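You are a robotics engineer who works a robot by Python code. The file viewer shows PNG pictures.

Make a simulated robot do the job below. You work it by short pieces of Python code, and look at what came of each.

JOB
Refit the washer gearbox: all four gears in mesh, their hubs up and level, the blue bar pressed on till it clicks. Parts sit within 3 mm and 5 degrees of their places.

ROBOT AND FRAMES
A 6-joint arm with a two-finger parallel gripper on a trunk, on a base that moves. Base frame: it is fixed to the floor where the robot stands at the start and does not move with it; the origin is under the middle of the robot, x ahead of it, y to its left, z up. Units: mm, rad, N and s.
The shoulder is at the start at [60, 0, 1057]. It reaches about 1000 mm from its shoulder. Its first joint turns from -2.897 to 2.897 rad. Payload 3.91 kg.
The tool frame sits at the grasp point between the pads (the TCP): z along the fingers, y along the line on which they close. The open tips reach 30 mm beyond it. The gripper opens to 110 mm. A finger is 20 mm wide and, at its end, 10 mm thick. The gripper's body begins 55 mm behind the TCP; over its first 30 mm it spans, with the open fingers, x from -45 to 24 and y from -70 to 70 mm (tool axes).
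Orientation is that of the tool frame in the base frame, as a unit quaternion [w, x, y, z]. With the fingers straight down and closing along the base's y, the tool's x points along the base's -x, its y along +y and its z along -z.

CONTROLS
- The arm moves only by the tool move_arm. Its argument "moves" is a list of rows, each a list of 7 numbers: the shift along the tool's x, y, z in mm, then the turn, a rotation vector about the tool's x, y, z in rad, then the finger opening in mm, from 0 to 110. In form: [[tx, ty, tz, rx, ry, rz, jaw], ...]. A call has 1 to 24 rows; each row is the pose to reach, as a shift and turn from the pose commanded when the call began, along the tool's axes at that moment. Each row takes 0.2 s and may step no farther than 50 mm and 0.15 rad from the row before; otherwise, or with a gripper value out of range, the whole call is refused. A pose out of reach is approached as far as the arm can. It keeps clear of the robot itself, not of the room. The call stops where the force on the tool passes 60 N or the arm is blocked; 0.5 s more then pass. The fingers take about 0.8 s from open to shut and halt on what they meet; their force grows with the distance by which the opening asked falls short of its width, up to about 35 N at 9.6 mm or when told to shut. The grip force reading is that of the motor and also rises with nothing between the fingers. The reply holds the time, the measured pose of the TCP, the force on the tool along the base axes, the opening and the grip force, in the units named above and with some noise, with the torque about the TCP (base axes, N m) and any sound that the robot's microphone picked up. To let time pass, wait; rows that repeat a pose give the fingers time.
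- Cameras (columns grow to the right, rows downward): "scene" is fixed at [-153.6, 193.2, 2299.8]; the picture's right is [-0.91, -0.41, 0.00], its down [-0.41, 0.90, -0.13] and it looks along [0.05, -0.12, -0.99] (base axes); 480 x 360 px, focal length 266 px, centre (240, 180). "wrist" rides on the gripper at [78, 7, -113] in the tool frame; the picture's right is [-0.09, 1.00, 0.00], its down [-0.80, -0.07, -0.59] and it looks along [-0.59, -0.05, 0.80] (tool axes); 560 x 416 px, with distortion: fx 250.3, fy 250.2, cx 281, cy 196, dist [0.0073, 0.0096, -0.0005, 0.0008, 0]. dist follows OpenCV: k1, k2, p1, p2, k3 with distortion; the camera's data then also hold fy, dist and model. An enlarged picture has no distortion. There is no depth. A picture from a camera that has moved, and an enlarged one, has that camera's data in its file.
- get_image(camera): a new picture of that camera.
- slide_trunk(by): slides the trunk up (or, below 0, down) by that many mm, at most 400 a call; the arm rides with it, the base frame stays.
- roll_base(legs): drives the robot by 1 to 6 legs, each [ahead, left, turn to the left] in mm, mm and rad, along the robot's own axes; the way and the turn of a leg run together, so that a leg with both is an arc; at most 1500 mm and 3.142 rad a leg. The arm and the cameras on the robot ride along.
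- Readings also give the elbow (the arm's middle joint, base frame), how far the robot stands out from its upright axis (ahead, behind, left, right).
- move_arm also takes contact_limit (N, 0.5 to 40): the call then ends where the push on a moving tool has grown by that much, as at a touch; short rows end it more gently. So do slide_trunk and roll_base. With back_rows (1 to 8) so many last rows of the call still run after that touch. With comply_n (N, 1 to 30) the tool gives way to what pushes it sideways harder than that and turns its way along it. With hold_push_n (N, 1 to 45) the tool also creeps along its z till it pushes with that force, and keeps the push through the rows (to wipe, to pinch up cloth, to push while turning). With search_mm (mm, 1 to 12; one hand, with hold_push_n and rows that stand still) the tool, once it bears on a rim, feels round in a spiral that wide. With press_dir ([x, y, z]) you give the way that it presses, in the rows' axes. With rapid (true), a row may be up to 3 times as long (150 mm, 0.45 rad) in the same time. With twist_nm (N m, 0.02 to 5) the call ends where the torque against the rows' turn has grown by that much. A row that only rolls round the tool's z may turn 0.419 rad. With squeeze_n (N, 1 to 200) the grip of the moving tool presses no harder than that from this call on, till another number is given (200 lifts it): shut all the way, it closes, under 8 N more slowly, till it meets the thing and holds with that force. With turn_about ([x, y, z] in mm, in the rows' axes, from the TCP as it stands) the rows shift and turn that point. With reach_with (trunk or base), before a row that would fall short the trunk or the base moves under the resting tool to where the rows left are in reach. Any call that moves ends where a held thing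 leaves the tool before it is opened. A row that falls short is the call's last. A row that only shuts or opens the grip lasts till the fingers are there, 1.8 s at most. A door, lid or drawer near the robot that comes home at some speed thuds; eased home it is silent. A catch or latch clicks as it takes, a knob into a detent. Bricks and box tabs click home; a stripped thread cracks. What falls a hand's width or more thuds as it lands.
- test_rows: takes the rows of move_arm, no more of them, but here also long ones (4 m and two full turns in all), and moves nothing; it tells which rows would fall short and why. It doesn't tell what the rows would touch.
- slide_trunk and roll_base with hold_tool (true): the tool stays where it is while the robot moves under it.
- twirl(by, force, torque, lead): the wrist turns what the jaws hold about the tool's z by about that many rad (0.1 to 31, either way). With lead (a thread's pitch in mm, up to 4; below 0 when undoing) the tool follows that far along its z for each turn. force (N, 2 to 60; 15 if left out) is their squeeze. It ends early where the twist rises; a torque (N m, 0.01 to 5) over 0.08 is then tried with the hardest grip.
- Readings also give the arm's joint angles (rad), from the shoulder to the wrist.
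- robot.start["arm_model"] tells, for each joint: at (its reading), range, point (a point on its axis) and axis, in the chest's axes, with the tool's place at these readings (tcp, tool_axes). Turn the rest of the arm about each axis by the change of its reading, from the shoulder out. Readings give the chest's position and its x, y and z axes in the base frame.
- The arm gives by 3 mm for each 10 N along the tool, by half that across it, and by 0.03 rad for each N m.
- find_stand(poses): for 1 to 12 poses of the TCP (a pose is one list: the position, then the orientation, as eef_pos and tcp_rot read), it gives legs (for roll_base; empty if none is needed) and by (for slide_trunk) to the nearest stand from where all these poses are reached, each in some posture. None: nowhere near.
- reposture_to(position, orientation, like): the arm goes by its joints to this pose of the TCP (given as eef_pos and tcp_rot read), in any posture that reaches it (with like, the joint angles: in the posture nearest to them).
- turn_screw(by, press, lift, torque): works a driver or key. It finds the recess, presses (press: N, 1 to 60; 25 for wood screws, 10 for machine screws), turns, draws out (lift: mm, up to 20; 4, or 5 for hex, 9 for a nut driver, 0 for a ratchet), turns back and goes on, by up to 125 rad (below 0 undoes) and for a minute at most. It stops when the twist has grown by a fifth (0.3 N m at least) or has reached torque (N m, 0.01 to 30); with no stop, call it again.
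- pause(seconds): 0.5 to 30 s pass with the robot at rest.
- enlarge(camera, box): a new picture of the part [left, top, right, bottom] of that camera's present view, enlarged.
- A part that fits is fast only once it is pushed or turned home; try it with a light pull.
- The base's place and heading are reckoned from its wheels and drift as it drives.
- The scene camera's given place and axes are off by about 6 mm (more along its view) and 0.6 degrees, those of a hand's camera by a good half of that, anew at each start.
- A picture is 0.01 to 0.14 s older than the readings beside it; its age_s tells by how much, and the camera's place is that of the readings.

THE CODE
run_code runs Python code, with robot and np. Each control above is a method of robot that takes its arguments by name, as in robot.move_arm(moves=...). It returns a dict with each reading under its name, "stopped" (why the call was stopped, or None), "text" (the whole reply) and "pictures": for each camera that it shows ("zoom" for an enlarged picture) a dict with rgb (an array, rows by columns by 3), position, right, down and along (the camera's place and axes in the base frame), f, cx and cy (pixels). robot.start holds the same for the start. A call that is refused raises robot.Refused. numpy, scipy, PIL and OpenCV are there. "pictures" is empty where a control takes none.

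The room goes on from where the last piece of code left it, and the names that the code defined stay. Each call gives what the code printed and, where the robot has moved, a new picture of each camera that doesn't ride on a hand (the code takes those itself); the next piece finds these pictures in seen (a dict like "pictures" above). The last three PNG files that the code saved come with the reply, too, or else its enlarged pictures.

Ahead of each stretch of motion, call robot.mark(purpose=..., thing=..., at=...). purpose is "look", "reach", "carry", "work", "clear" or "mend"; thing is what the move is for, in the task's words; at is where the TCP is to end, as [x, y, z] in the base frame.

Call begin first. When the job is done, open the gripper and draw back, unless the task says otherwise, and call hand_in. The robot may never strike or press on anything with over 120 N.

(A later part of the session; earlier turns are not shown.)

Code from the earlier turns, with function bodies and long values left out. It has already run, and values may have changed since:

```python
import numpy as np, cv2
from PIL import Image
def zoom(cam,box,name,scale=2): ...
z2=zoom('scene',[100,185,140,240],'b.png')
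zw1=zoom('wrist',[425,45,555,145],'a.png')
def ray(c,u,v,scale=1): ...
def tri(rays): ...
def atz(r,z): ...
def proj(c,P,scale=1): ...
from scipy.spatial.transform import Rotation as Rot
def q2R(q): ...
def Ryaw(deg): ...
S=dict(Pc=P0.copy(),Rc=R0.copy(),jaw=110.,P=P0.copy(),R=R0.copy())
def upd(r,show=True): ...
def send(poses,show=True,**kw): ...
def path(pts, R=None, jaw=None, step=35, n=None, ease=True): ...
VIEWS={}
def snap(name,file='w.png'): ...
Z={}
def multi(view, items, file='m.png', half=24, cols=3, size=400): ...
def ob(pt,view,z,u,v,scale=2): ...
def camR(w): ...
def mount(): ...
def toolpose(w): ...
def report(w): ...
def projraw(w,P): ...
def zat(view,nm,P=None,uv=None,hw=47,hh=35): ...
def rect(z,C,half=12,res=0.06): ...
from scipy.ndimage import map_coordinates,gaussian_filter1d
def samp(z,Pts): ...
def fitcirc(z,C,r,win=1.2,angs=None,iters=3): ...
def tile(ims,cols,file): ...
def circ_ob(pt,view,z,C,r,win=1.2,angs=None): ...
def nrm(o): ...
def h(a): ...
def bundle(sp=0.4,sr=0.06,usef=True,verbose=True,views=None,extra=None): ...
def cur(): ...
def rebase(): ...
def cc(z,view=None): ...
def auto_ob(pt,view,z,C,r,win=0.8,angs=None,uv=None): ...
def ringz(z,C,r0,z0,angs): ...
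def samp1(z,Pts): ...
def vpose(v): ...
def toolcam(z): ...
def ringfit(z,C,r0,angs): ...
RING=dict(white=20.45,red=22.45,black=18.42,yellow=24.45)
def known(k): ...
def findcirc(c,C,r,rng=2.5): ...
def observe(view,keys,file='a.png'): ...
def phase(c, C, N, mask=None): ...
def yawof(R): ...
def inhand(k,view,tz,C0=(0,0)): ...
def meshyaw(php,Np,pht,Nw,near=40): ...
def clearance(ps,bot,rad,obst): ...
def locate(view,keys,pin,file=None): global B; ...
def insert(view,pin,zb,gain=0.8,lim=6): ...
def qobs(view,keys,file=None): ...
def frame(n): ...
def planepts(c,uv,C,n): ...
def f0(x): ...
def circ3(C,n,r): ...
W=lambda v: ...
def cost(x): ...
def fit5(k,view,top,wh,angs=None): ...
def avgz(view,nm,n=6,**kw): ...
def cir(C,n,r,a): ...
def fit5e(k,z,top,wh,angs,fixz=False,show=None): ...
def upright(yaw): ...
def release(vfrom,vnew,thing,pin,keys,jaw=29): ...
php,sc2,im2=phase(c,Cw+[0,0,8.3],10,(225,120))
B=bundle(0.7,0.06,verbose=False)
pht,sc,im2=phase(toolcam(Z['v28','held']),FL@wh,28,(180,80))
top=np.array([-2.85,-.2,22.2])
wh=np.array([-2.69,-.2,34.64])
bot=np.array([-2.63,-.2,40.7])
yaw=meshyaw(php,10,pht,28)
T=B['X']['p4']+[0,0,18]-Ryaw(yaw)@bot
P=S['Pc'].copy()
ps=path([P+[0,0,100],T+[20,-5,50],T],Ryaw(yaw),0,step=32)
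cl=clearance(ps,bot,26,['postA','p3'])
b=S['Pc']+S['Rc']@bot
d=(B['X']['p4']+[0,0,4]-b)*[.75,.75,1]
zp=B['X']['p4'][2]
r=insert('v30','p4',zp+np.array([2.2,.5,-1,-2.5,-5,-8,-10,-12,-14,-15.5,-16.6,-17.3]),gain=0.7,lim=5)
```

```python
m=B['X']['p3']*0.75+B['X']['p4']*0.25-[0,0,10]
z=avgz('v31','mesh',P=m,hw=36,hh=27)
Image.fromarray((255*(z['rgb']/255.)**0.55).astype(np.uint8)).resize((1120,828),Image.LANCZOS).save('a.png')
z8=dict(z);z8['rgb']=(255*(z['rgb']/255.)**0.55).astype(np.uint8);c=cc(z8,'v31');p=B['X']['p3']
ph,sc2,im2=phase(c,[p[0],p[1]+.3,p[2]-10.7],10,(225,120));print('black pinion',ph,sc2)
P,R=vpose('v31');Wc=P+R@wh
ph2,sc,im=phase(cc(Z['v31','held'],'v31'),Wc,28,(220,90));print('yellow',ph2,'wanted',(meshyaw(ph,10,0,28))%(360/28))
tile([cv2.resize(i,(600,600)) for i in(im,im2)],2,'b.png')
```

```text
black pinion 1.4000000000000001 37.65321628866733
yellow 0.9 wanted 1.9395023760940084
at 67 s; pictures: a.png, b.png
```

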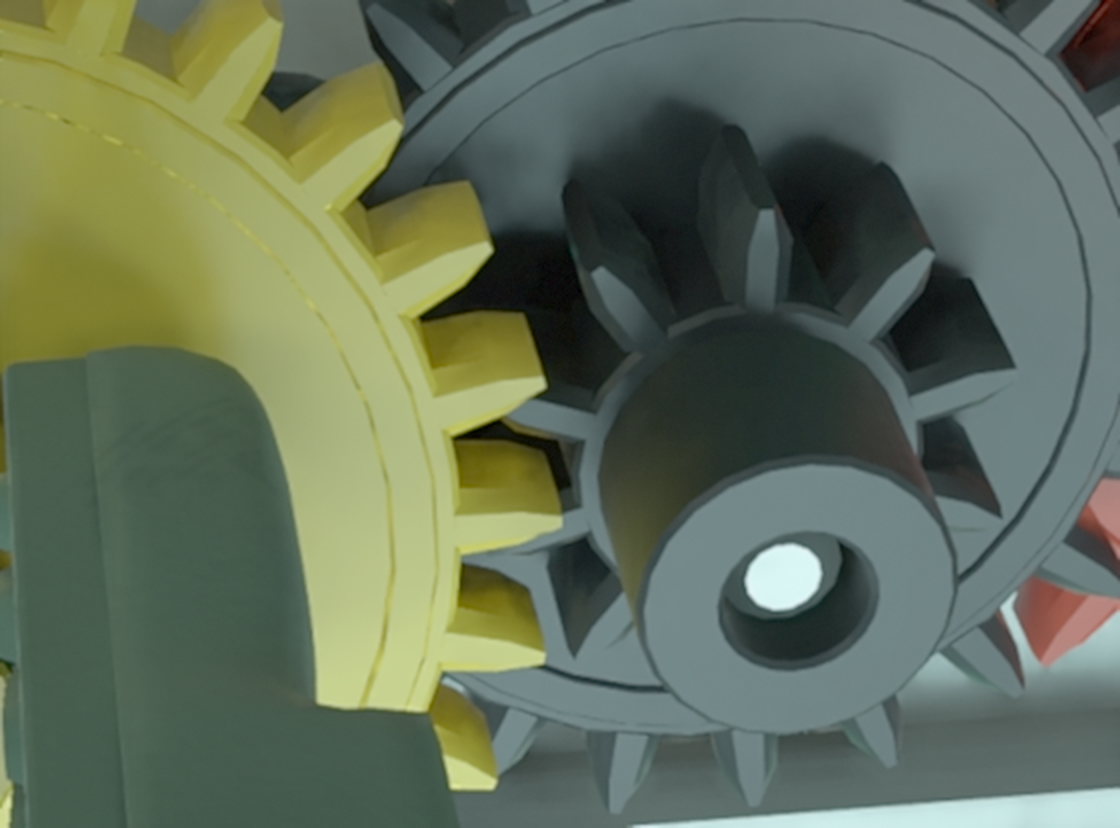

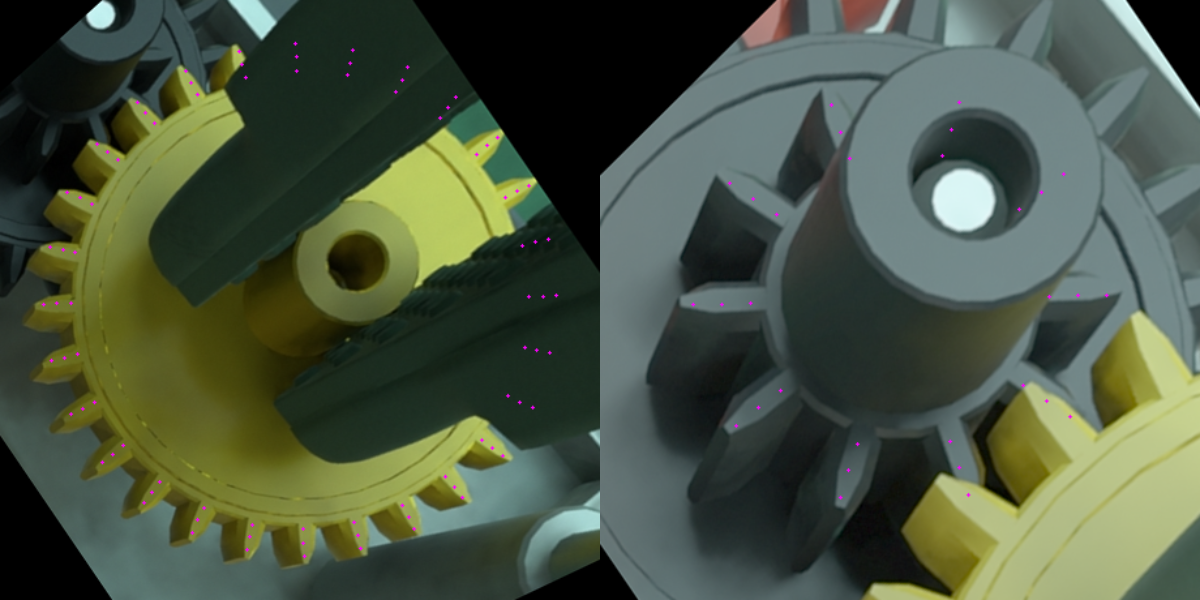

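```python
robot.mark(purpose='work',thing='yellow gear',at=[434.0,399.8,889.0])
S['Pc'],S['Rc']=vpose('v31');b=S['Pc']+S['Rc']@bot;zp=B['X']['p4'][2]
R2=Rot.from_euler('z',0.7,degrees=True).as_matrix()@S['Rc']
xy=b[:2]+0.7*(B['X']['p4']-b)[:2]
r=send([(np.r_[xy,zp+dz]-R2@bot,R2,0) for dz in(-13.5,-14.8,-16,-17,-17.7)],contact_limit=9,show=False)
print(r['stopped'],r['ft_force'])
locate('v32',['postA','p3','p2','p1','postB'],'p4')
_=inhand('yellow','v32',top[2],top)
```

```text
None [2.0, -0.4, 0.7]
tool(cam) [434.8  399.48 889.93] minus cmd [ 0.88 -0.44  1.78] rot err [ 0.3  -0.29  0.13]
postA r 2.03 e 0.010 | p3 r 1.54 e 0.012 | p2 r 1.54 e 0.009 | p1 r 1.53 e 0.018 | postB r 2.00 e 0.016
pin [436.28 401.05 865.15] gear bottom [436.22 401.22 848.61] top [436.21 401.35 867.11] yaw 39.89779208672722 [-1.11  0.19 -0.64  0.01  0.02 -0.02]
top [-3.12 -0.11 22.2 ] 3.073567795992195 0.07667556795445862 wheel [-2.68 -0.19 34.6 ] 24.52800443283683 -16.642034758886037
at 68 s; pictures: scene, h.png
```

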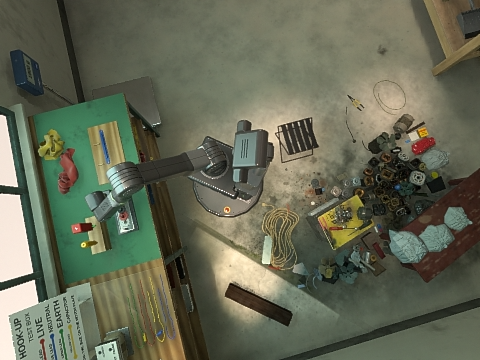

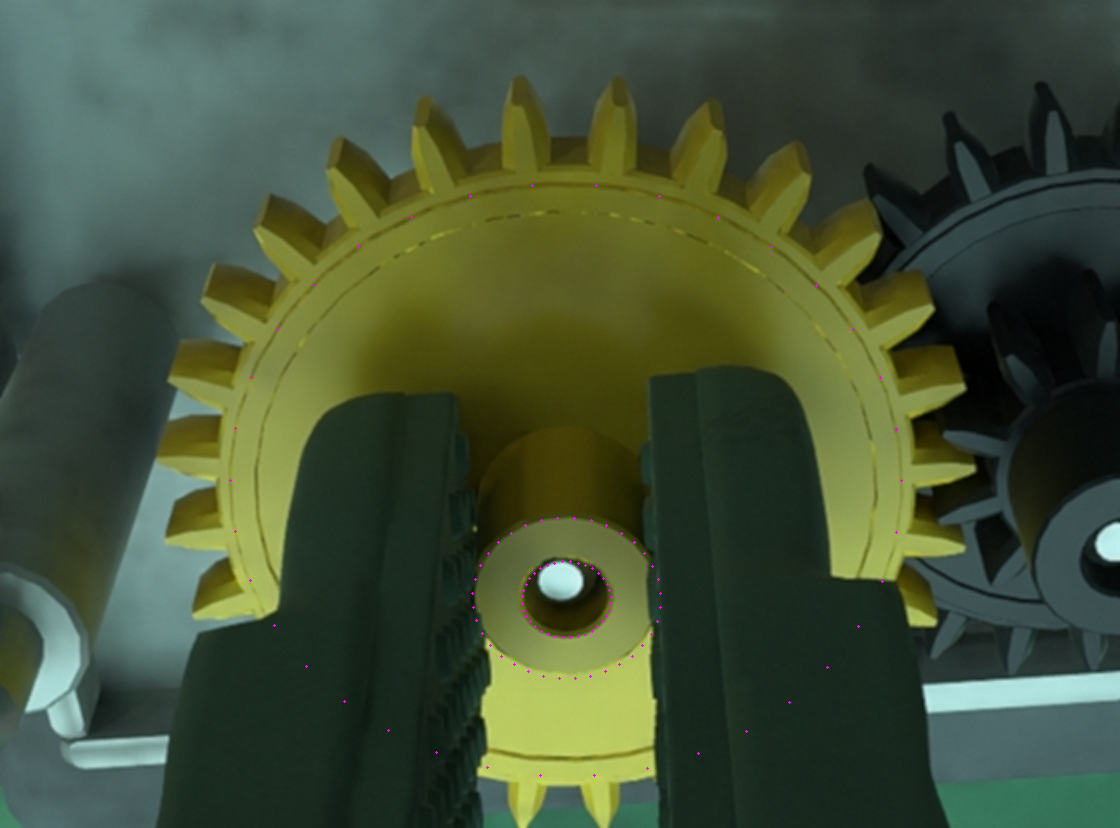

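```python
P=release('v32','v33','yellow gear','p4',['postA','p4','p3','p2','p1','postB'],jaw=26)
B=bundle(0.7,0.06,verbose=False)
for k in('postA','p4','p3','p2','p1','postB','barA','barB'):print(k,B['X'][k])
RC={}
for k,pin,dz,an in(('yellow','p4',-10.9,np.arange(130,320,2)),('black','p3',-19,np.arange(110,270,2)),('red','p2',-27.1,np.arange(110,270,2)),('white','p1',-35.2,np.arange(110,260,2))):
    p=B['X'][pin];z=zat('v33','ring'+k,p+[0,0,dz],hw=62,hh=46);c=cc(z,'v33')
    Cw,r_,sc=ringfit(c,p+[0,0,dz],RING[k],an);RC[k]=(Cw,r_);print(k,Cw-p,r_,sc)
bA,bB=B['X']['barA'],B['X']['barB'];bc=(bA+bB)/2;bu=(bB-bA);bu[2]=0;bl=np.linalg.norm(bu);bu/=bl;bn=np.array([bu[1],-bu[0],0]);print(bc,bl,np.degrees(np.arctan2(bu[1],bu[0])))
def inbar(p):return np.array([(p-bc)@bu,(p-bc)@bn,p[2]-bc[2]])
# near top edge of the middle rest
p,e=tri([ray(cc(Z['v1','b'],'v1'),738,755,2),ray(cc(Z['v2','fL'],'v2'),575-560,643-414),ray(W('v9'),592,434,2),ray(W('v20'),9,309,2),ray(W('v21'),177,247,2),ray(W('v15'),170,461,2)]);print('rest',inbar(p),e)
# rib top corners at the barB end
p,e=tri([ray(cc(Z['v1','a'],'v1'),194,649,2),ray(cc(Z['v2','barB'],'v2'),740-560,221),ray(cc(zw1,'v0'),308,726,2)]);print('rib near',inbar(p),e)
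p,e=tri([ray(cc(Z['v1','a'],'v1'),199,709,2),ray(cc(Z['v2','barB'],'v2'),744-560,275),ray(cc(zw1,'v0'),328,762,2)]);print('rib far',inbar(p),e)
Image.fromarray(VIEWS['v33']['w']['rgb']).resize((1120,832),Image.LANCZOS).save('w.png')
```

```text
None [0.0, -0.5, -0.4] 25.8 0.0
v33 postA r 2.00 e 0.011 | p4 r 1.53 e 0.014 | p3 r 1.53 e 0.010 | p2 r 1.52 e 0.010 | p1 r 1.51 e 0.011 | postB r 1.99 e 0.019
postA [461.61 370.72 878.08]
p4 [436.34 401.08 865.  ]
p3 [411.75 430.72 864.86]
p2 [389.65 457.3  864.82]
p1 [366.25 485.41 864.75]
postB [342.52 513.96 877.71]
barA [733.89  91.15 815.91]
barB [613.15 233.02 815.72]
yellow [ -0.26   0.   -10.9 ] 24.393917734534995 -18.869197332539553
black [ -0.1    0.32 -19.  ] 18.42049214657539 -18.01184734024656
red [ -0.45   0.39 -27.1 ] 22.507820883551716 -15.494803814967606
white [  0.07  -0.05 -35.2 ] 20.60575556598114 -13.081429339419298
[673.52 162.08 815.81] 186.29222281696028 130.39955516987968
rest [-25.32  22.71   0.59] [0.21, 0.45, 0.45, 0.63, 0.88, 0.42]
rib near [67.09 -4.69  9.37] [0.32, 0.23, 0.13]
rib far [66.71  6.3  10.1 ] [0.27, 0.02, 0.25]
at 70 s; pictures: scene, b.png, w.png
```

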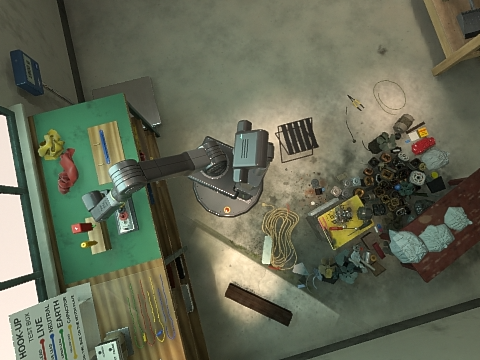

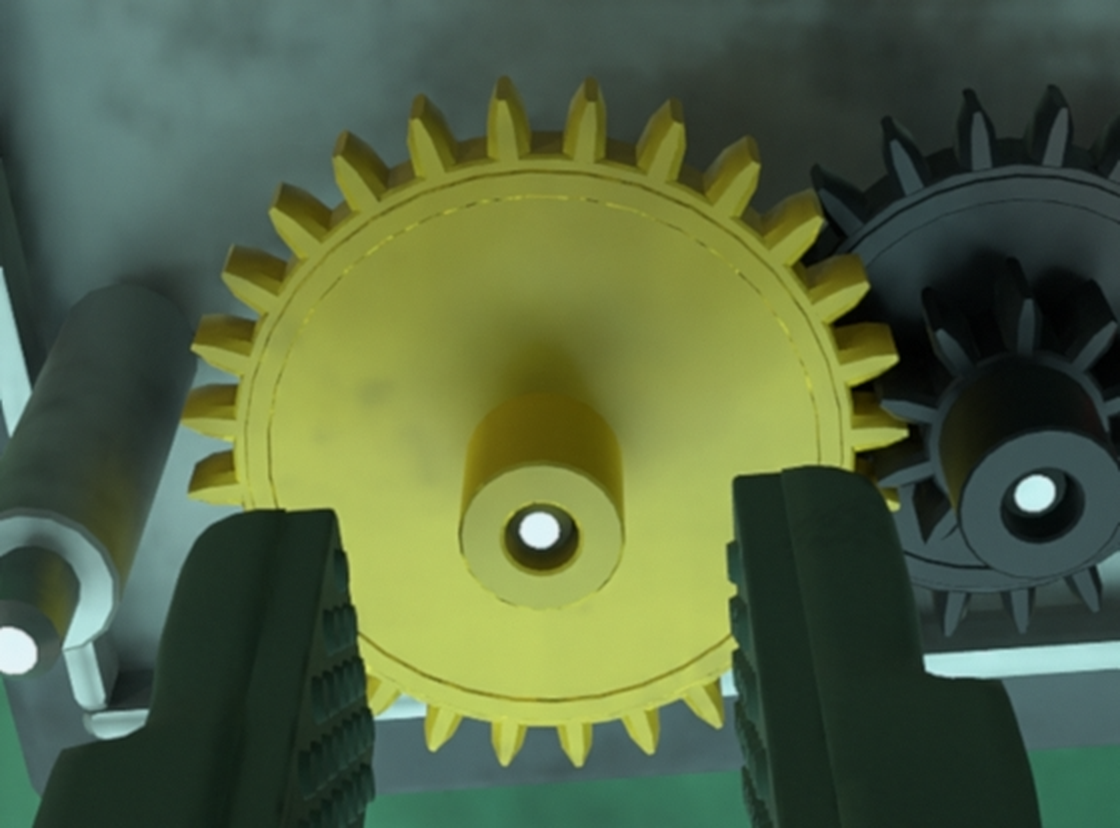

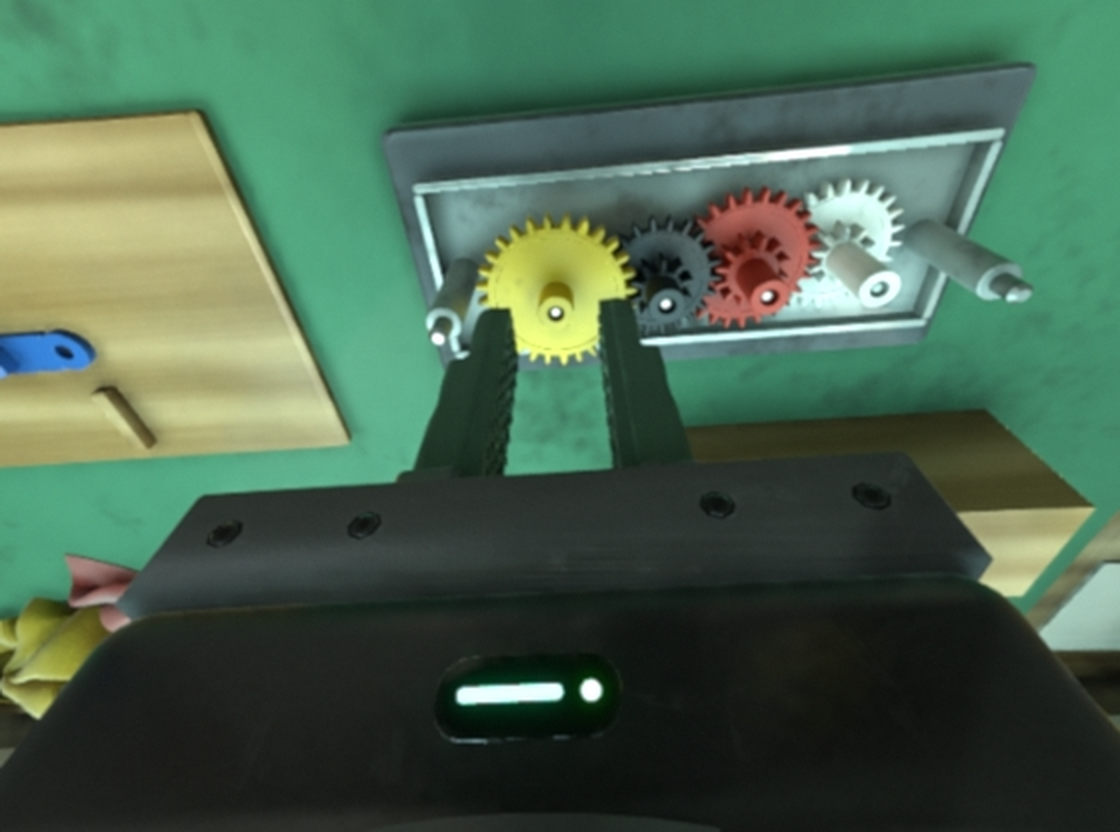

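```python
byaw=np.degrees(np.arctan2(bu[1],bu[0]))
robot.mark(purpose='reach',thing='blue bar',at=[float(bc[0]),float(bc[1]),float(bc[2]+31.5)])
S['Pc'],S['Rc']=vpose('v33');P=S['Pc'].copy()
ps=path([P+[15,-15,55],bc+[-12,12,150],bc+[0,0,54]],Ryaw(byaw),30,step=36)
print(clearance(ps,np.array([0,0,30.]),30,['postA']),len(ps))
r=send(ps)
w=snap('v34');report(w)
ims=[]
z=zat('v34','rib',bc-62*bu+[0,0,10])
for v,k in(('v34','rib'),('v2','barA'),('v3','barA'),('v4','barA'),('v2','barB'),('v20','barB')):
    c=cc(Z[v,k],v);s_=1 if k=='barB' else -1
    g=(np.arange(400)-199.5)*0.08;X,Y=np.meshgrid(g,g)
    Pts=bc+[0,0,9.8]+(s_*67+X)[...,None]*bu+Y[...,None]*bn
    im=(255*(np.clip(samp(c,Pts),0,255)/255)**0.7).astype(np.uint8).copy()
    for t in(-10,-5,0,5,10):
        for u in(-10,-5,0,5,10):cv2.circle(im,(int(199.5+t/.08),int(199.5+u/.08)),1,(255,0,255),-1)
    ims.append(im)
tile(ims,3,'a.png')
```

```text
{'postA': 9.0} 16
{'stopped': None, 'clock': 73.1, 'eef_pos': [675.3, 159.9, 867.0], 'tcp_rot': [0.003, 0.908, -0.419, -0.003], 'ft_force': [-1.0, -0.1, 0.6], 'moment': [0.01, 0.02, -0.01], 'gripper_width': 28.7, 'finger_force': 0.0, "joints allow a turn about the tool's z of": [4.887, -1.047]}
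 cmd [673.52 162.08 869.81] err [ 1.78 -2.18 -2.81] rot err deg [-0.17  0.46  0.06]
tool(cam) [673.96 160.23 868.3 ] minus cmd [ 0.44 -1.85 -1.51] rot err [-0.14  0.58  0.17]
at 73 s; pictures: scene, w.png, a.png
```

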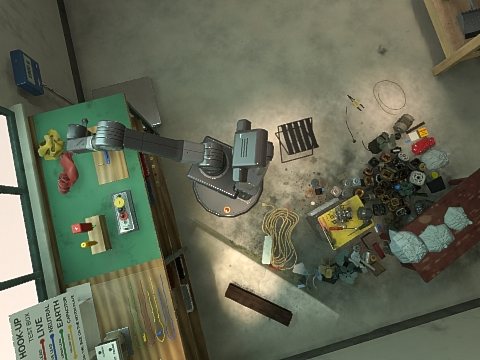

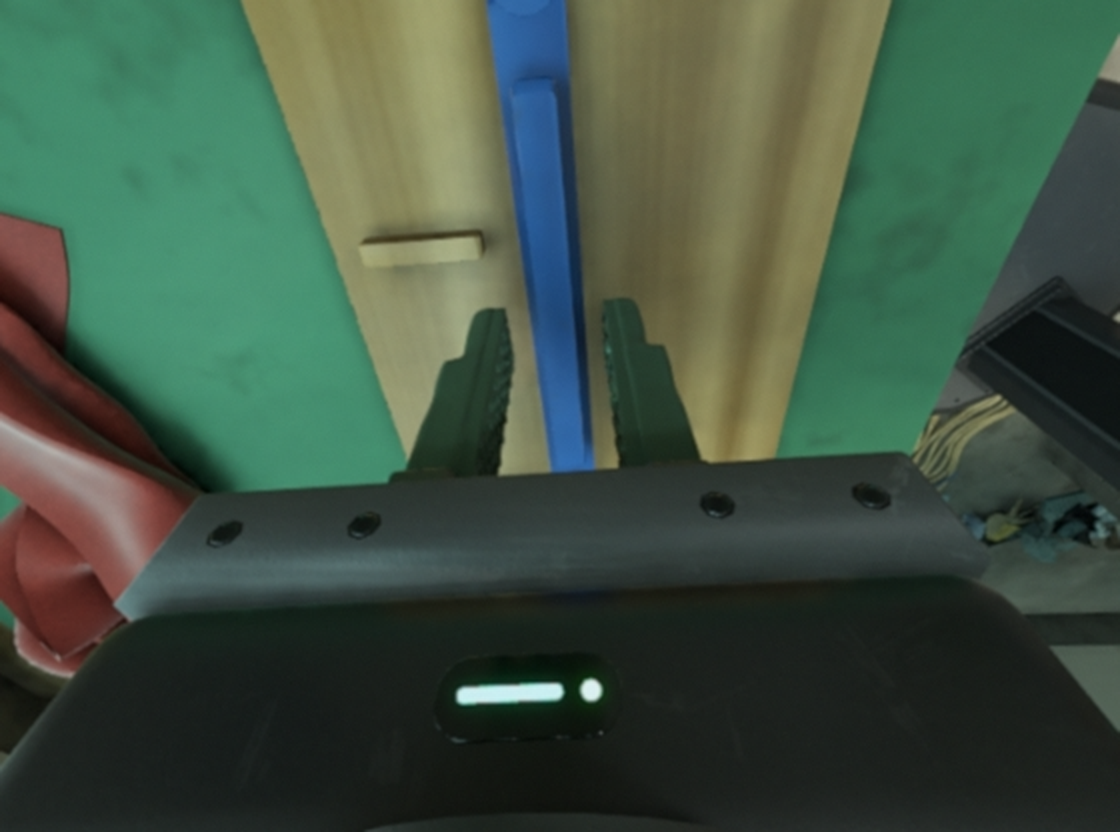

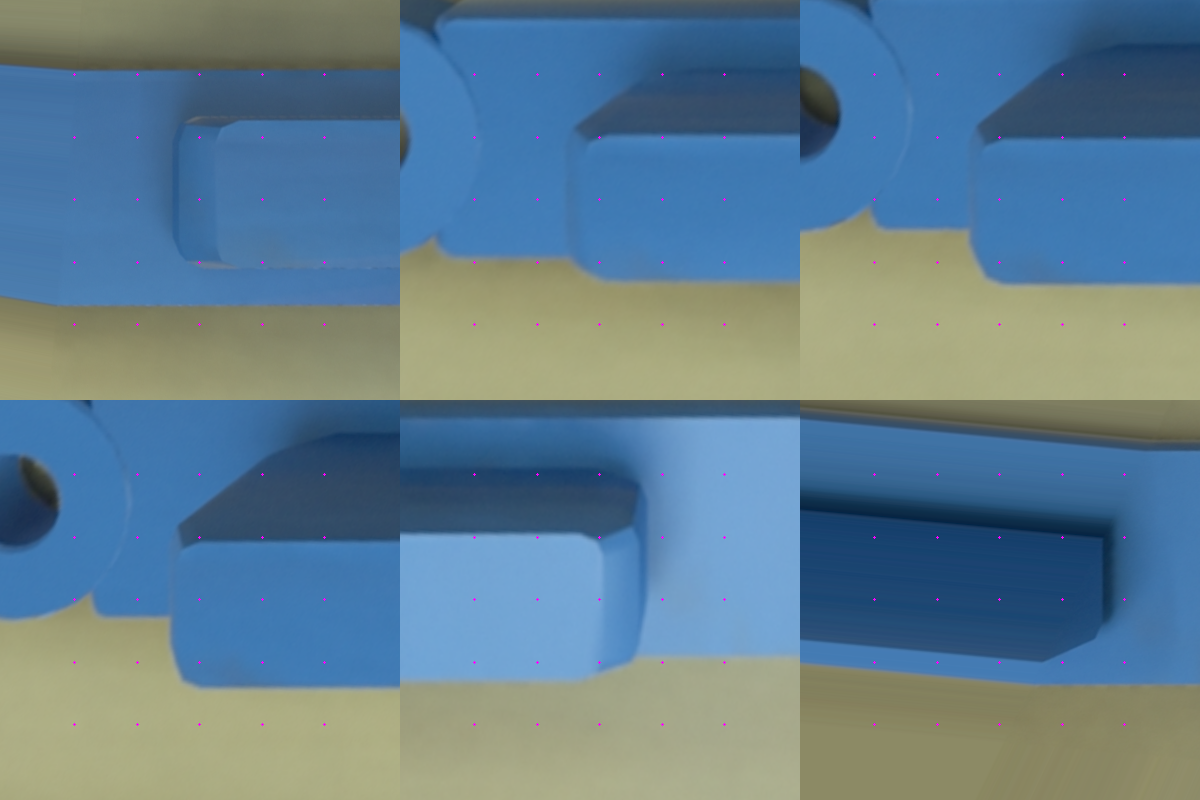

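```python
for v,k in(('v2','barA'),('v3','barA'),('v2','barB'),('v20','barB'),('v27','barB')):
    c=cc(Z[v,k],v);d=B['X'][k]-c['position'];a0=np.degrees(np.arctan2(d[1],d[0]))
    a_in=byaw+(180 if k=='barB' else 0)
    rr=np.arange(9,11,.02);aa=np.radians(a_in+np.arange(-25,26,2.))
    I=samp1(c,np.stack([B['X'][k][0]+np.outer(np.cos(aa),rr),B['X'][k][1]+np.outer(np.sin(aa),rr),np.full((len(aa),len(rr)),B['X'][k][2])],-1)).mean(0)
    J=gaussian_filter1d(I,5,order=2,mode='nearest');print(v,k,'arc radius',rr[np.abs(J).argmax()],J[np.abs(J).argmax()]*1000)
def barmeas(view,zt):
    # zt: tool z of the plate's top
    out=[];ims=[]
    for x0 in(76,45,20):
        P,R=toolpose(VIEWS[view]['w'])
        z=avgz(view,'bar%d'%x0,3,P=P+R@np.array([x0,0,zt]));c=toolcam(z)
        xs=-x0+np.arange(-4,4.1,.5);ys=np.arange(-16,16,.02)
        def prof(zz):
            I=samp(c,np.stack([xs[:,None]+0*ys,0*xs[:,None]+ys,np.full((len(xs),len(ys)),-zz)],-1)).mean(0)
            return I,np.linalg.norm(gaussian_filter1d(I,4,axis=0,order=1),axis=-1)
        I,G=prof(zt);bl_=gaussian_filter1d((I[:,2]-I[:,0])/I.sum(1),4,order=1);e1,e2=ys[bl_.argmax()],ys[bl_.argmin()]
        out.append((x0,e1,e2));print('x',x0,'plate edges %.2f %.2f mid %.2f width %.2f'%(e1,e2,(e1+e2)/2,e2-e1))
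        z8=dict(c);z8['rgb']=np.clip((c['rgb']-20)*1.5,0,255).astype(np.uint8);ims.append(rect(z8,[-x0,0,-zt],16,.07))
        if x0==76:
            ym=(e1+e2)/2;aa=np.radians(np.arange(-30,31,2.));cx=np.arange(-98,-88,.02)
            I=samp1(c,np.stack([cx[:,None]+10*np.cos(aa),0*cx[:,None]+ym+10*np.sin(aa),np.full((len(cx),len(aa)),-zt)],-1)).mean(1)
            J=gaussian_filter1d(I,5,order=2,mode='nearest');hx=-cx[np.abs(J).argmax()];print('hole x',hx,J[np.abs(J).argmax()]*1000)
    tile(ims,3,'a.png');return hx,np.array(out)
P,R=vpose('v34');print(R.T@(B['X']['barA']-P),R.T@(bc-P))
hx,ed=barmeas('v34',(R.T@(bc-60*bu-P))[2])
```

```text
v2 barA arc radius 9.399999999999991 -16.825389626613507
v3 barA arc radius 9.859999999999982 -29.90855286780092
v2 barB arc radius 10.019999999999978 187.41939490043225
v20 barB arc radius 10.039999999999978 59.22499514407431
v27 barB arc radius 10.079999999999977 29.339065942539655
[91.69 -1.08 51.96] [-1.45 -1.36 52.49]
x 76 plate edges -10.68 9.44 mid -0.62 width 20.12
hole x 90.32000000000153 230.2328055857056
x 45 plate edges -10.68 9.36 mid -0.66 width 20.04
x 20 plate edges -10.68 9.32 mid -0.68 width 20.00
at 73 s; pictures: a.png
```

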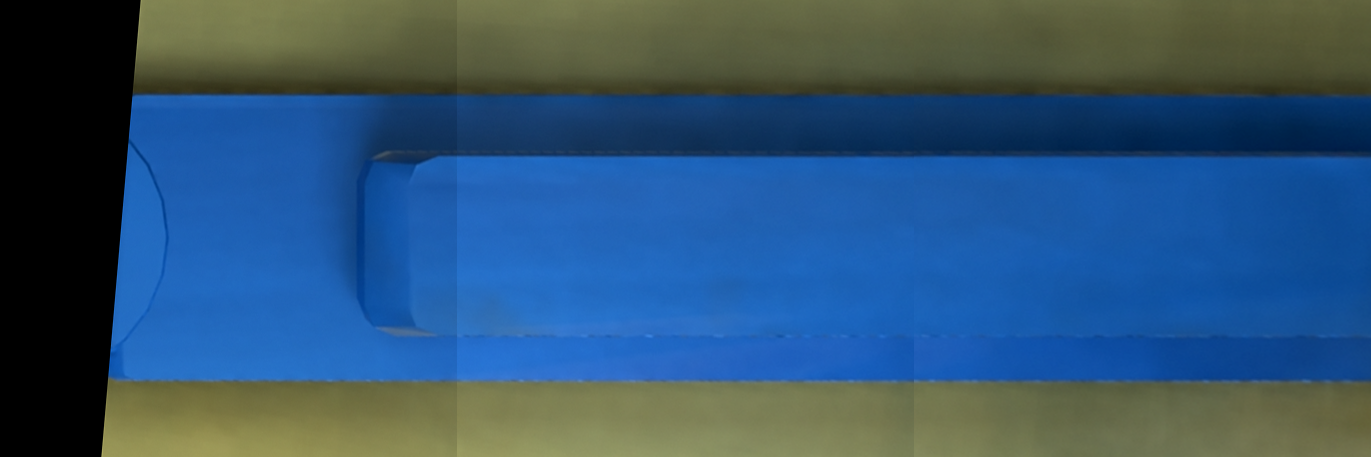

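```python
P,R=vpose('v34')
S['Rc']=R;S['Pc']=bc-R@np.array([-2.5,-.5,52.4])
ps=path([bc+[0,0,43],bc+[0,0,32]],Ryaw(byaw+.1),26,step=11)
r=send(ps+[(ps[-1][0],ps[-1][1],0)])
w=snap('v35');P,R=report(w)
zt=(R.T@(bc-50*bu-P))[2];print(zt)
hx,ed=barmeas('v35',zt)
```

```text
{'stopped': None, 'clock': 74.5, 'eef_pos': [673.5, 162.9, 847.8], 'tcp_rot': [-0.001, 0.908, -0.42, 0.002], 'ft_force': [-0.1, -0.2, 0.2], 'moment': [0.02, -0.01, -0.03], 'gripper_width': 10.9, 'finger_force': 34.5, "joints allow a turn about the tool's z of": [4.887, -1.047]}
 cmd [673.52 162.08 847.81] err [-0.02  0.82 -0.01] rot err deg [ 0.01 -0.26 -0.15]
tool(cam) [672.62 162.67 847.37] minus cmd [-0.9   0.59 -0.44] rot err [ 0.13 -0.09 -0.06]
31.525436748746554
x 76 plate edges -9.92 9.96 mid 0.02 width 19.88
hole x 90.32000000000153 -4.465409563087053
x 45 plate edges -9.90 9.92 mid 0.01 width 19.82
x 20 plate edges -9.88 9.92 mid 0.02 width 19.80
at 75 s; pictures: scene, w.png, a.png
```

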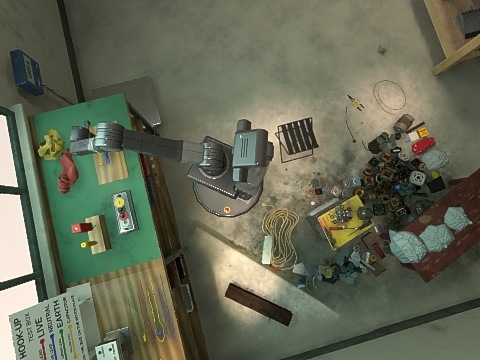

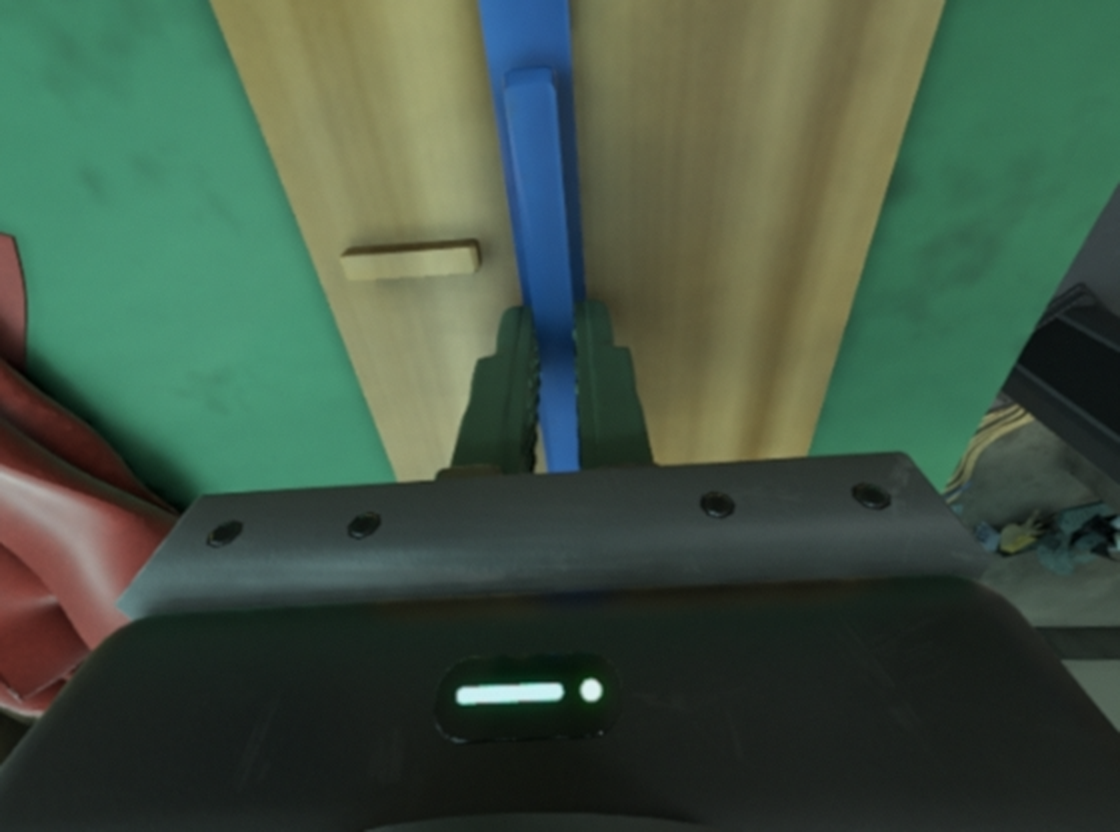

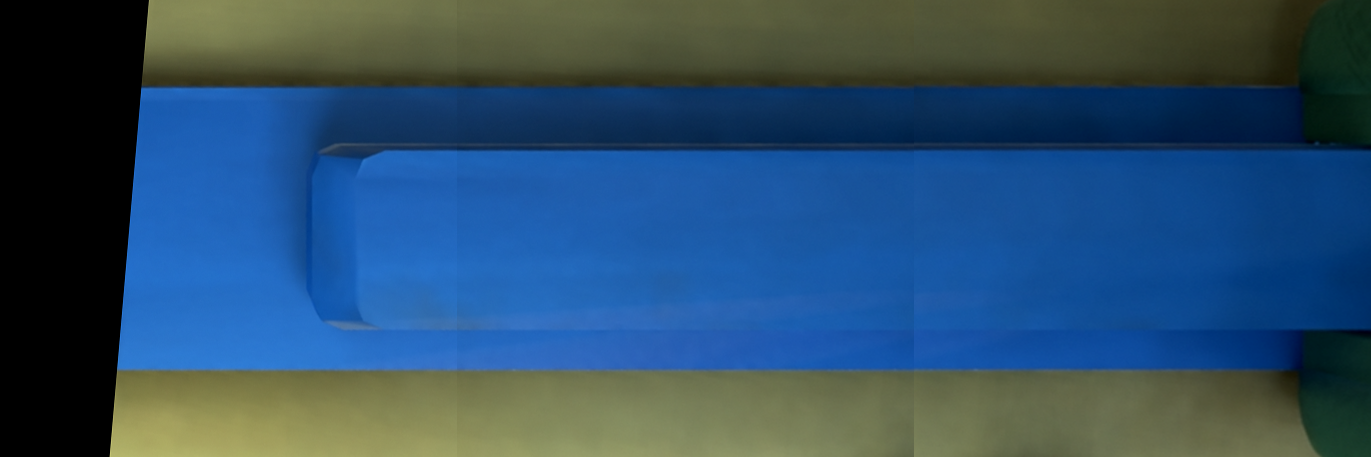

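```python
bmid=np.array([0.6,0.02,37.3])
pA,pB=B['X']['postA'],B['X']['postB'];pc=(pA+pB)/2;ROW=np.degrees(np.arctan2(*(pB-pA)[[1,0]]))
T=pc+[0,0,10]-Ryaw(ROW)@bmid
S['Pc'],S['Rc']=toolpose(VIEWS['v35']['w']);S['Pc']=S['Pc']+[0,0,1];P=S['Pc'].copy()
ps=path([P+[0,0,125],T+[25,-25,55],T],Ryaw(ROW),0,step=36)
cl=[clearance(ps,bmid+[x,0,0],14,['postA','postB']) for x in(-93,-60,-30,0,30,60,93)];print(cl,len(ps))
assert all(v>8 for c_ in cl for v in c_.values())
robot.mark(purpose='carry',thing='blue bar',at=[float(T[0]),float(T[1]),904.6])
r=send(ps)
w=snap('v36');P,R=report(w)
hx,ed=barmeas('v36',31.525)
```

```text
[{'postA': 39.3, 'postB': 10.2}, {'postA': 41.7}, {'postA': 41.2}, {'postA': 38.0}, {'postA': 31.7}, {'postA': 20.2}, {'postA': 9.8}] 16
{'stopped': None, 'clock': 78.6, 'eef_pos': [401.3, 443.1, 926.0], 'tcp_rot': [0.0, 0.907, -0.422, 0.003], 'ft_force': [-0.1, 0.4, -0.2], 'moment': [0.0, 0.0, 0.0], 'gripper_width': 10.9, 'finger_force': 34.9, "joints allow a turn about the tool's z of": [4.189, -1.745]}
 cmd [401.7  442.81 925.19] err [-0.4   0.29  0.81] rot err deg [-0.15 -0.31  0.36]
tool(cam) [401.05 443.39 926.12] minus cmd [-0.65  0.58  0.92] rot err [-0.01 -0.22  0.18]
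x 76 plate edges -9.88 9.92 mid 0.02 width 19.80
hole x 92.54000000000109 -5.59874679353467
x 45 plate edges -9.88 9.90 mid 0.01 width 19.78
x 20 plate edges -9.92 10.08 mid 0.08 width 20.00
at 79 s; pictures: scene, w.png, a.png
```

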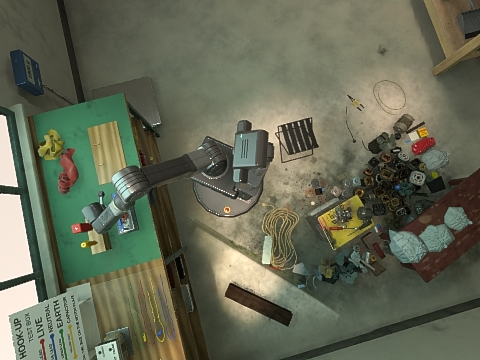

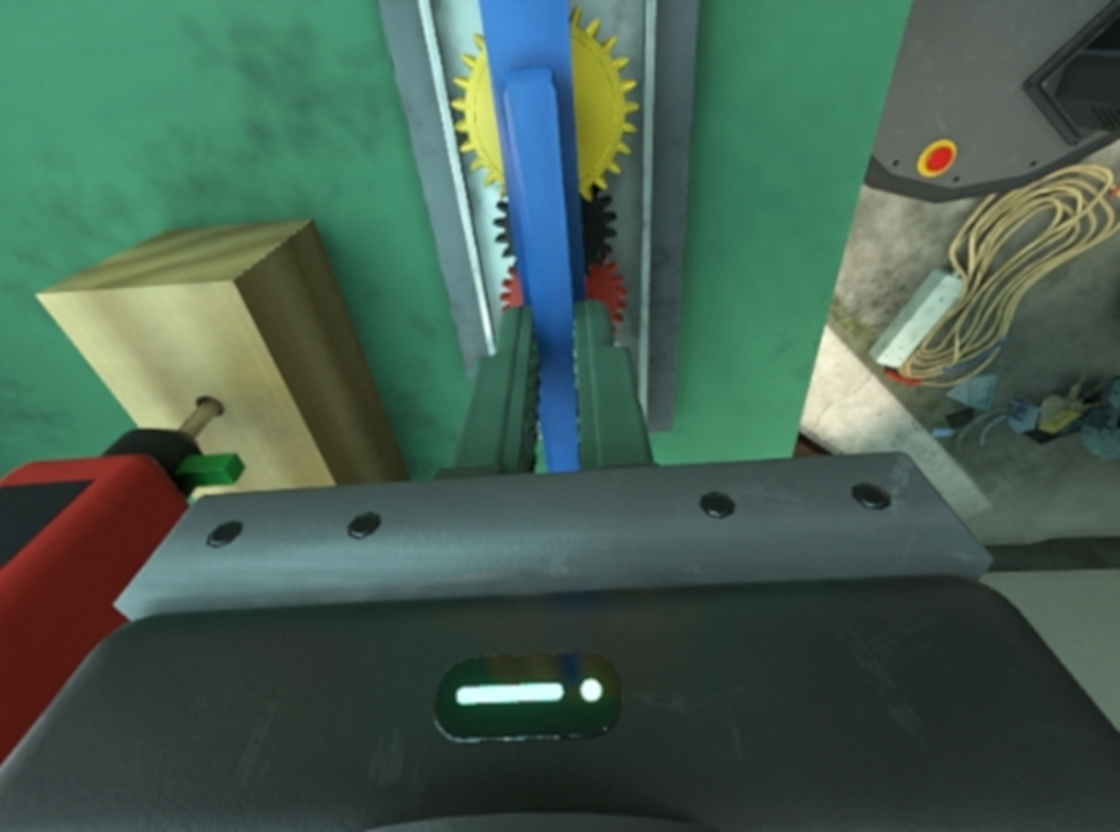

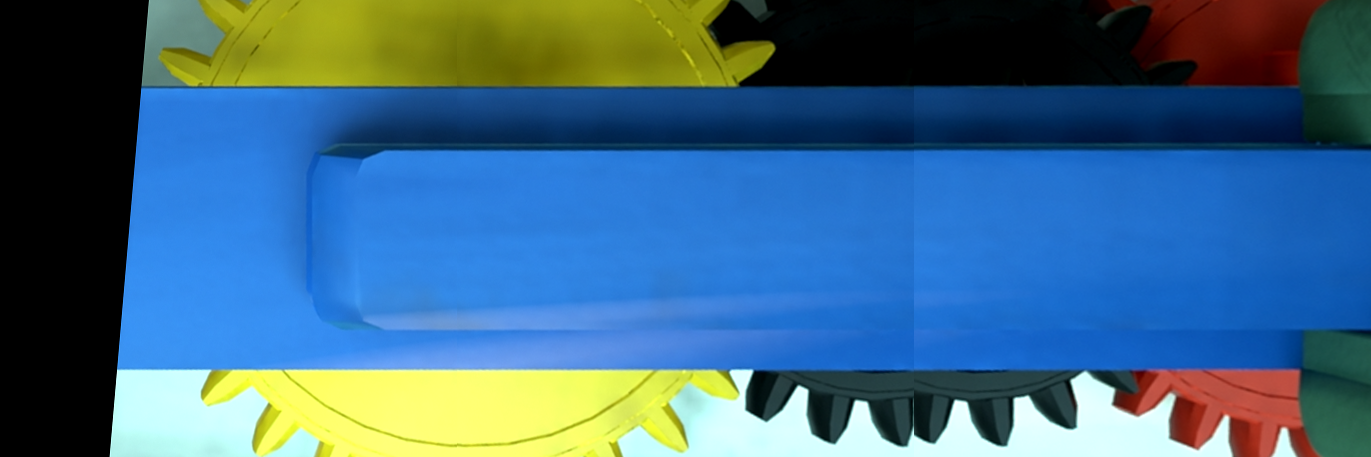

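```python
def barloc(view):
    P,R=toolpose(VIEWS[view]['w']);ims=[];out={}
    for k,an in(('yellow',np.r_[np.arange(160,281,1.5),np.arange(5,76,1.5)]),('black',np.r_[np.arange(165,265,1.5),np.arange(25,56,1.5)])):
        C0,r0=RC[k];z=avgz(view,'ring'+k,3,P=C0,hw=75,hh=56);c=cc(z)
        Cw,r_,sc=ringfit(c,C0,r0,an);Cw,r_,sc=ringfit(c,Cw,r_,an)
        o=c['position'];Ct=o+(Cw-o)*r0/r_;out[k]=(C0-Cw,C0-Ct)
        print(k,'shift at fixed height',C0-Cw,'by size',C0-Ct,r_,r0,sc)
        z8=dict(c);z8['rgb']=(255*(c['rgb']/255)**.7).astype(np.uint8);im=rect(z8,Cw,33,.12).copy();n=(im.shape[0]-1)/2
        for a_ in np.radians(an[::4]):cv2.circle(im,(int(round(n+r_*np.cos(a_)/.12)),int(round(n-r_*np.sin(a_)/.12))),1,(255,0,255),-1)
        ims.append(im)
    tile(ims,2,'a.png')
    P=P+(out['yellow'][0]+out['yellow'][1])/2
    print('hole A - post',P+R@(bmid+[93.15,0,0])-pA,'hole B - post',P+R@(bmid-[93.15,0,0])-pB,'yaw',yawof(R),ROW)
    return P,R
P,R=barloc('v36')
_=zoom('scene',[104,184,136,208],'b.png')
```

```text
yellow shift at fixed height [ 0.48 -0.17  0.  ] by size [ 0.41  0.02 -1.48] 24.592430969740015 24.393917734534995 -7.796235248959068
black shift at fixed height [1.36 0.4  0.  ] by size [1.38 0.35 0.17] 18.404595546328864 18.42049214657539 -2.7515685584007357
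hole A - post [ 0.18  0.69 10.24] hole B - post [-0.29  0.32 10.13] yaw 129.92535779779283 129.74077517567872
at 79 s; pictures: a.png, b.png
```

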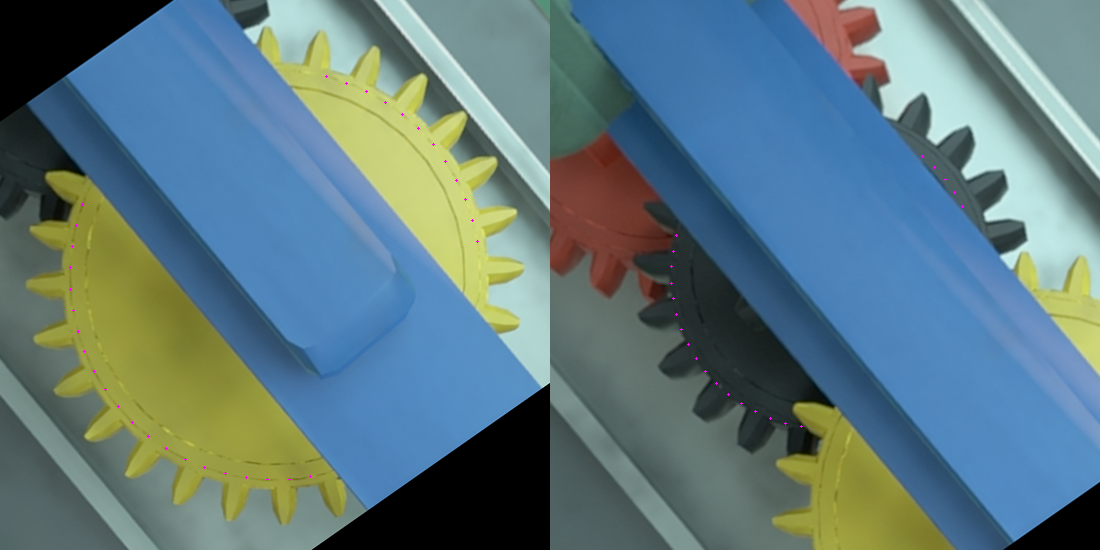

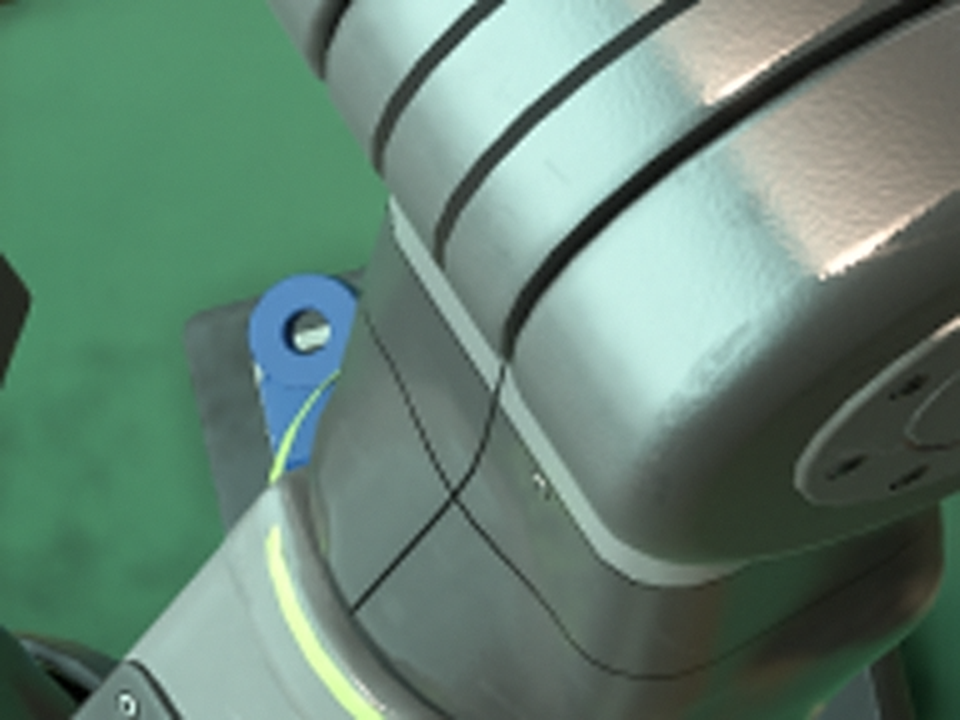

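```python
e=atz(ray(_,305,330,2),pA[2]+15)-atz(ray(z2,424,133,2),pA[2]);print('scene check, eye - post',e)
assert np.hypot(*e[:2])<2
S['Pc'],S['Rc']=P.copy(),R.copy()
R2=Rot.from_euler('z',-0.12,degrees=True).as_matrix()@R
b=P+R@bmid;xy=b[:2]+0.8*((pc-b)[:2]-[.25,.15])
r=send([(np.r_[xy,pc[2]+dz]-R2@bmid,R2,0) for dz in(6,2.5,.7,-1,-2.5,-4.5,-6.5,-8,-9.5,-10.6)],contact_limit=8)
w=snap('v37',None);report(w)
P,R=barloc('v37')
_=zoom('scene',[104,184,136,208],'b.png')
```

```text
scene check, eye - post [ 0.84  0.86 15.  ]
clock: 81.5
eef_pos: [402.0, 443.4, 904.7]
tcp_rot: [-0.001, 0.905, -0.425, 0.001]
ft_force: [-2.2, -1.7, 0.5]
moment: [0.02, 0.04, 0.08]
gripper_width: 10.9
finger_force: 35.2
joint angles: [-1.03, 0.878, 0.0, 1.351, -0.003, 0.909, -1.23]
elbow: [211.4, 257.5, 1369.8]
joints allow a turn about the tool's z of: [4.189, -1.745]
trunk travel left (down, up): [-472.0, 68.0]
robot x, y, heading: [-1.6, -0.5, 0.003]
stands out: [468.0, 280.0, 534.0, 280.0]
chest position: [0.1, 2.2, 1057.7]
chest axes: [[1.0, 0.0, -0.0003], [0.0, 1.0, -0.0017], [0.0003, 0.0017, 1.0]]
heard: snap
stopped in row 10: the force on the tool changed by as much as was asked; the commanded pose now lies on the row's line, as far along as the tool got
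{'stopped': "stopped in row 10: the force on the tool changed by as much as was asked; the commanded pose now lies on the row's line, as far along as the tool got", 'clock': 81.5, 'eef_pos': [402.0, 443.4, 904.7], 'tcp_rot': [-0.001, 0.905, -0.425, 0.001], 'ft_force': [-2.2, -1.7, 0.5], 'moment': [0.02, 0.04, 0.08], 'gripper_width': 10.9, 'finger_force': 35.2, "joints allow a turn about the tool's z of": [4.189, -1.745], 'heard': 'snap', 'stopped in row 10': "the force on the tool changed by as much as was asked; the commanded pose now lies on the row's line, as far along as the tool got"}
 cmd [402.  443.4 904.7] err [0. 0. 0.] rot err deg [0. 0. 0.]
tool(cam) [402.14 442.53 904.69] minus cmd [ 0.14 -0.87 -0.01] rot err [ 0.01  0.05 -0.14]
yellow shift at fixed height [-0.51  0.07  0.  ] by size [-0.52  0.08 -0.03] 24.39863306076326 24.393917734534995 -8.067672985524489
black shift at fixed height [0.9 1.4 0. ] by size [ 0.83  1.5  -0.3 ] 18.453276660984237 18.42049214657539 -4.717799487077453
hole A - post [ -0.25  -0.37 -10.68] hole B - post [  0.23   0.04 -10.36] yaw 129.5481372253006 129.74077517567872
at 82 s; pictures: scene, a.png, b.png
```

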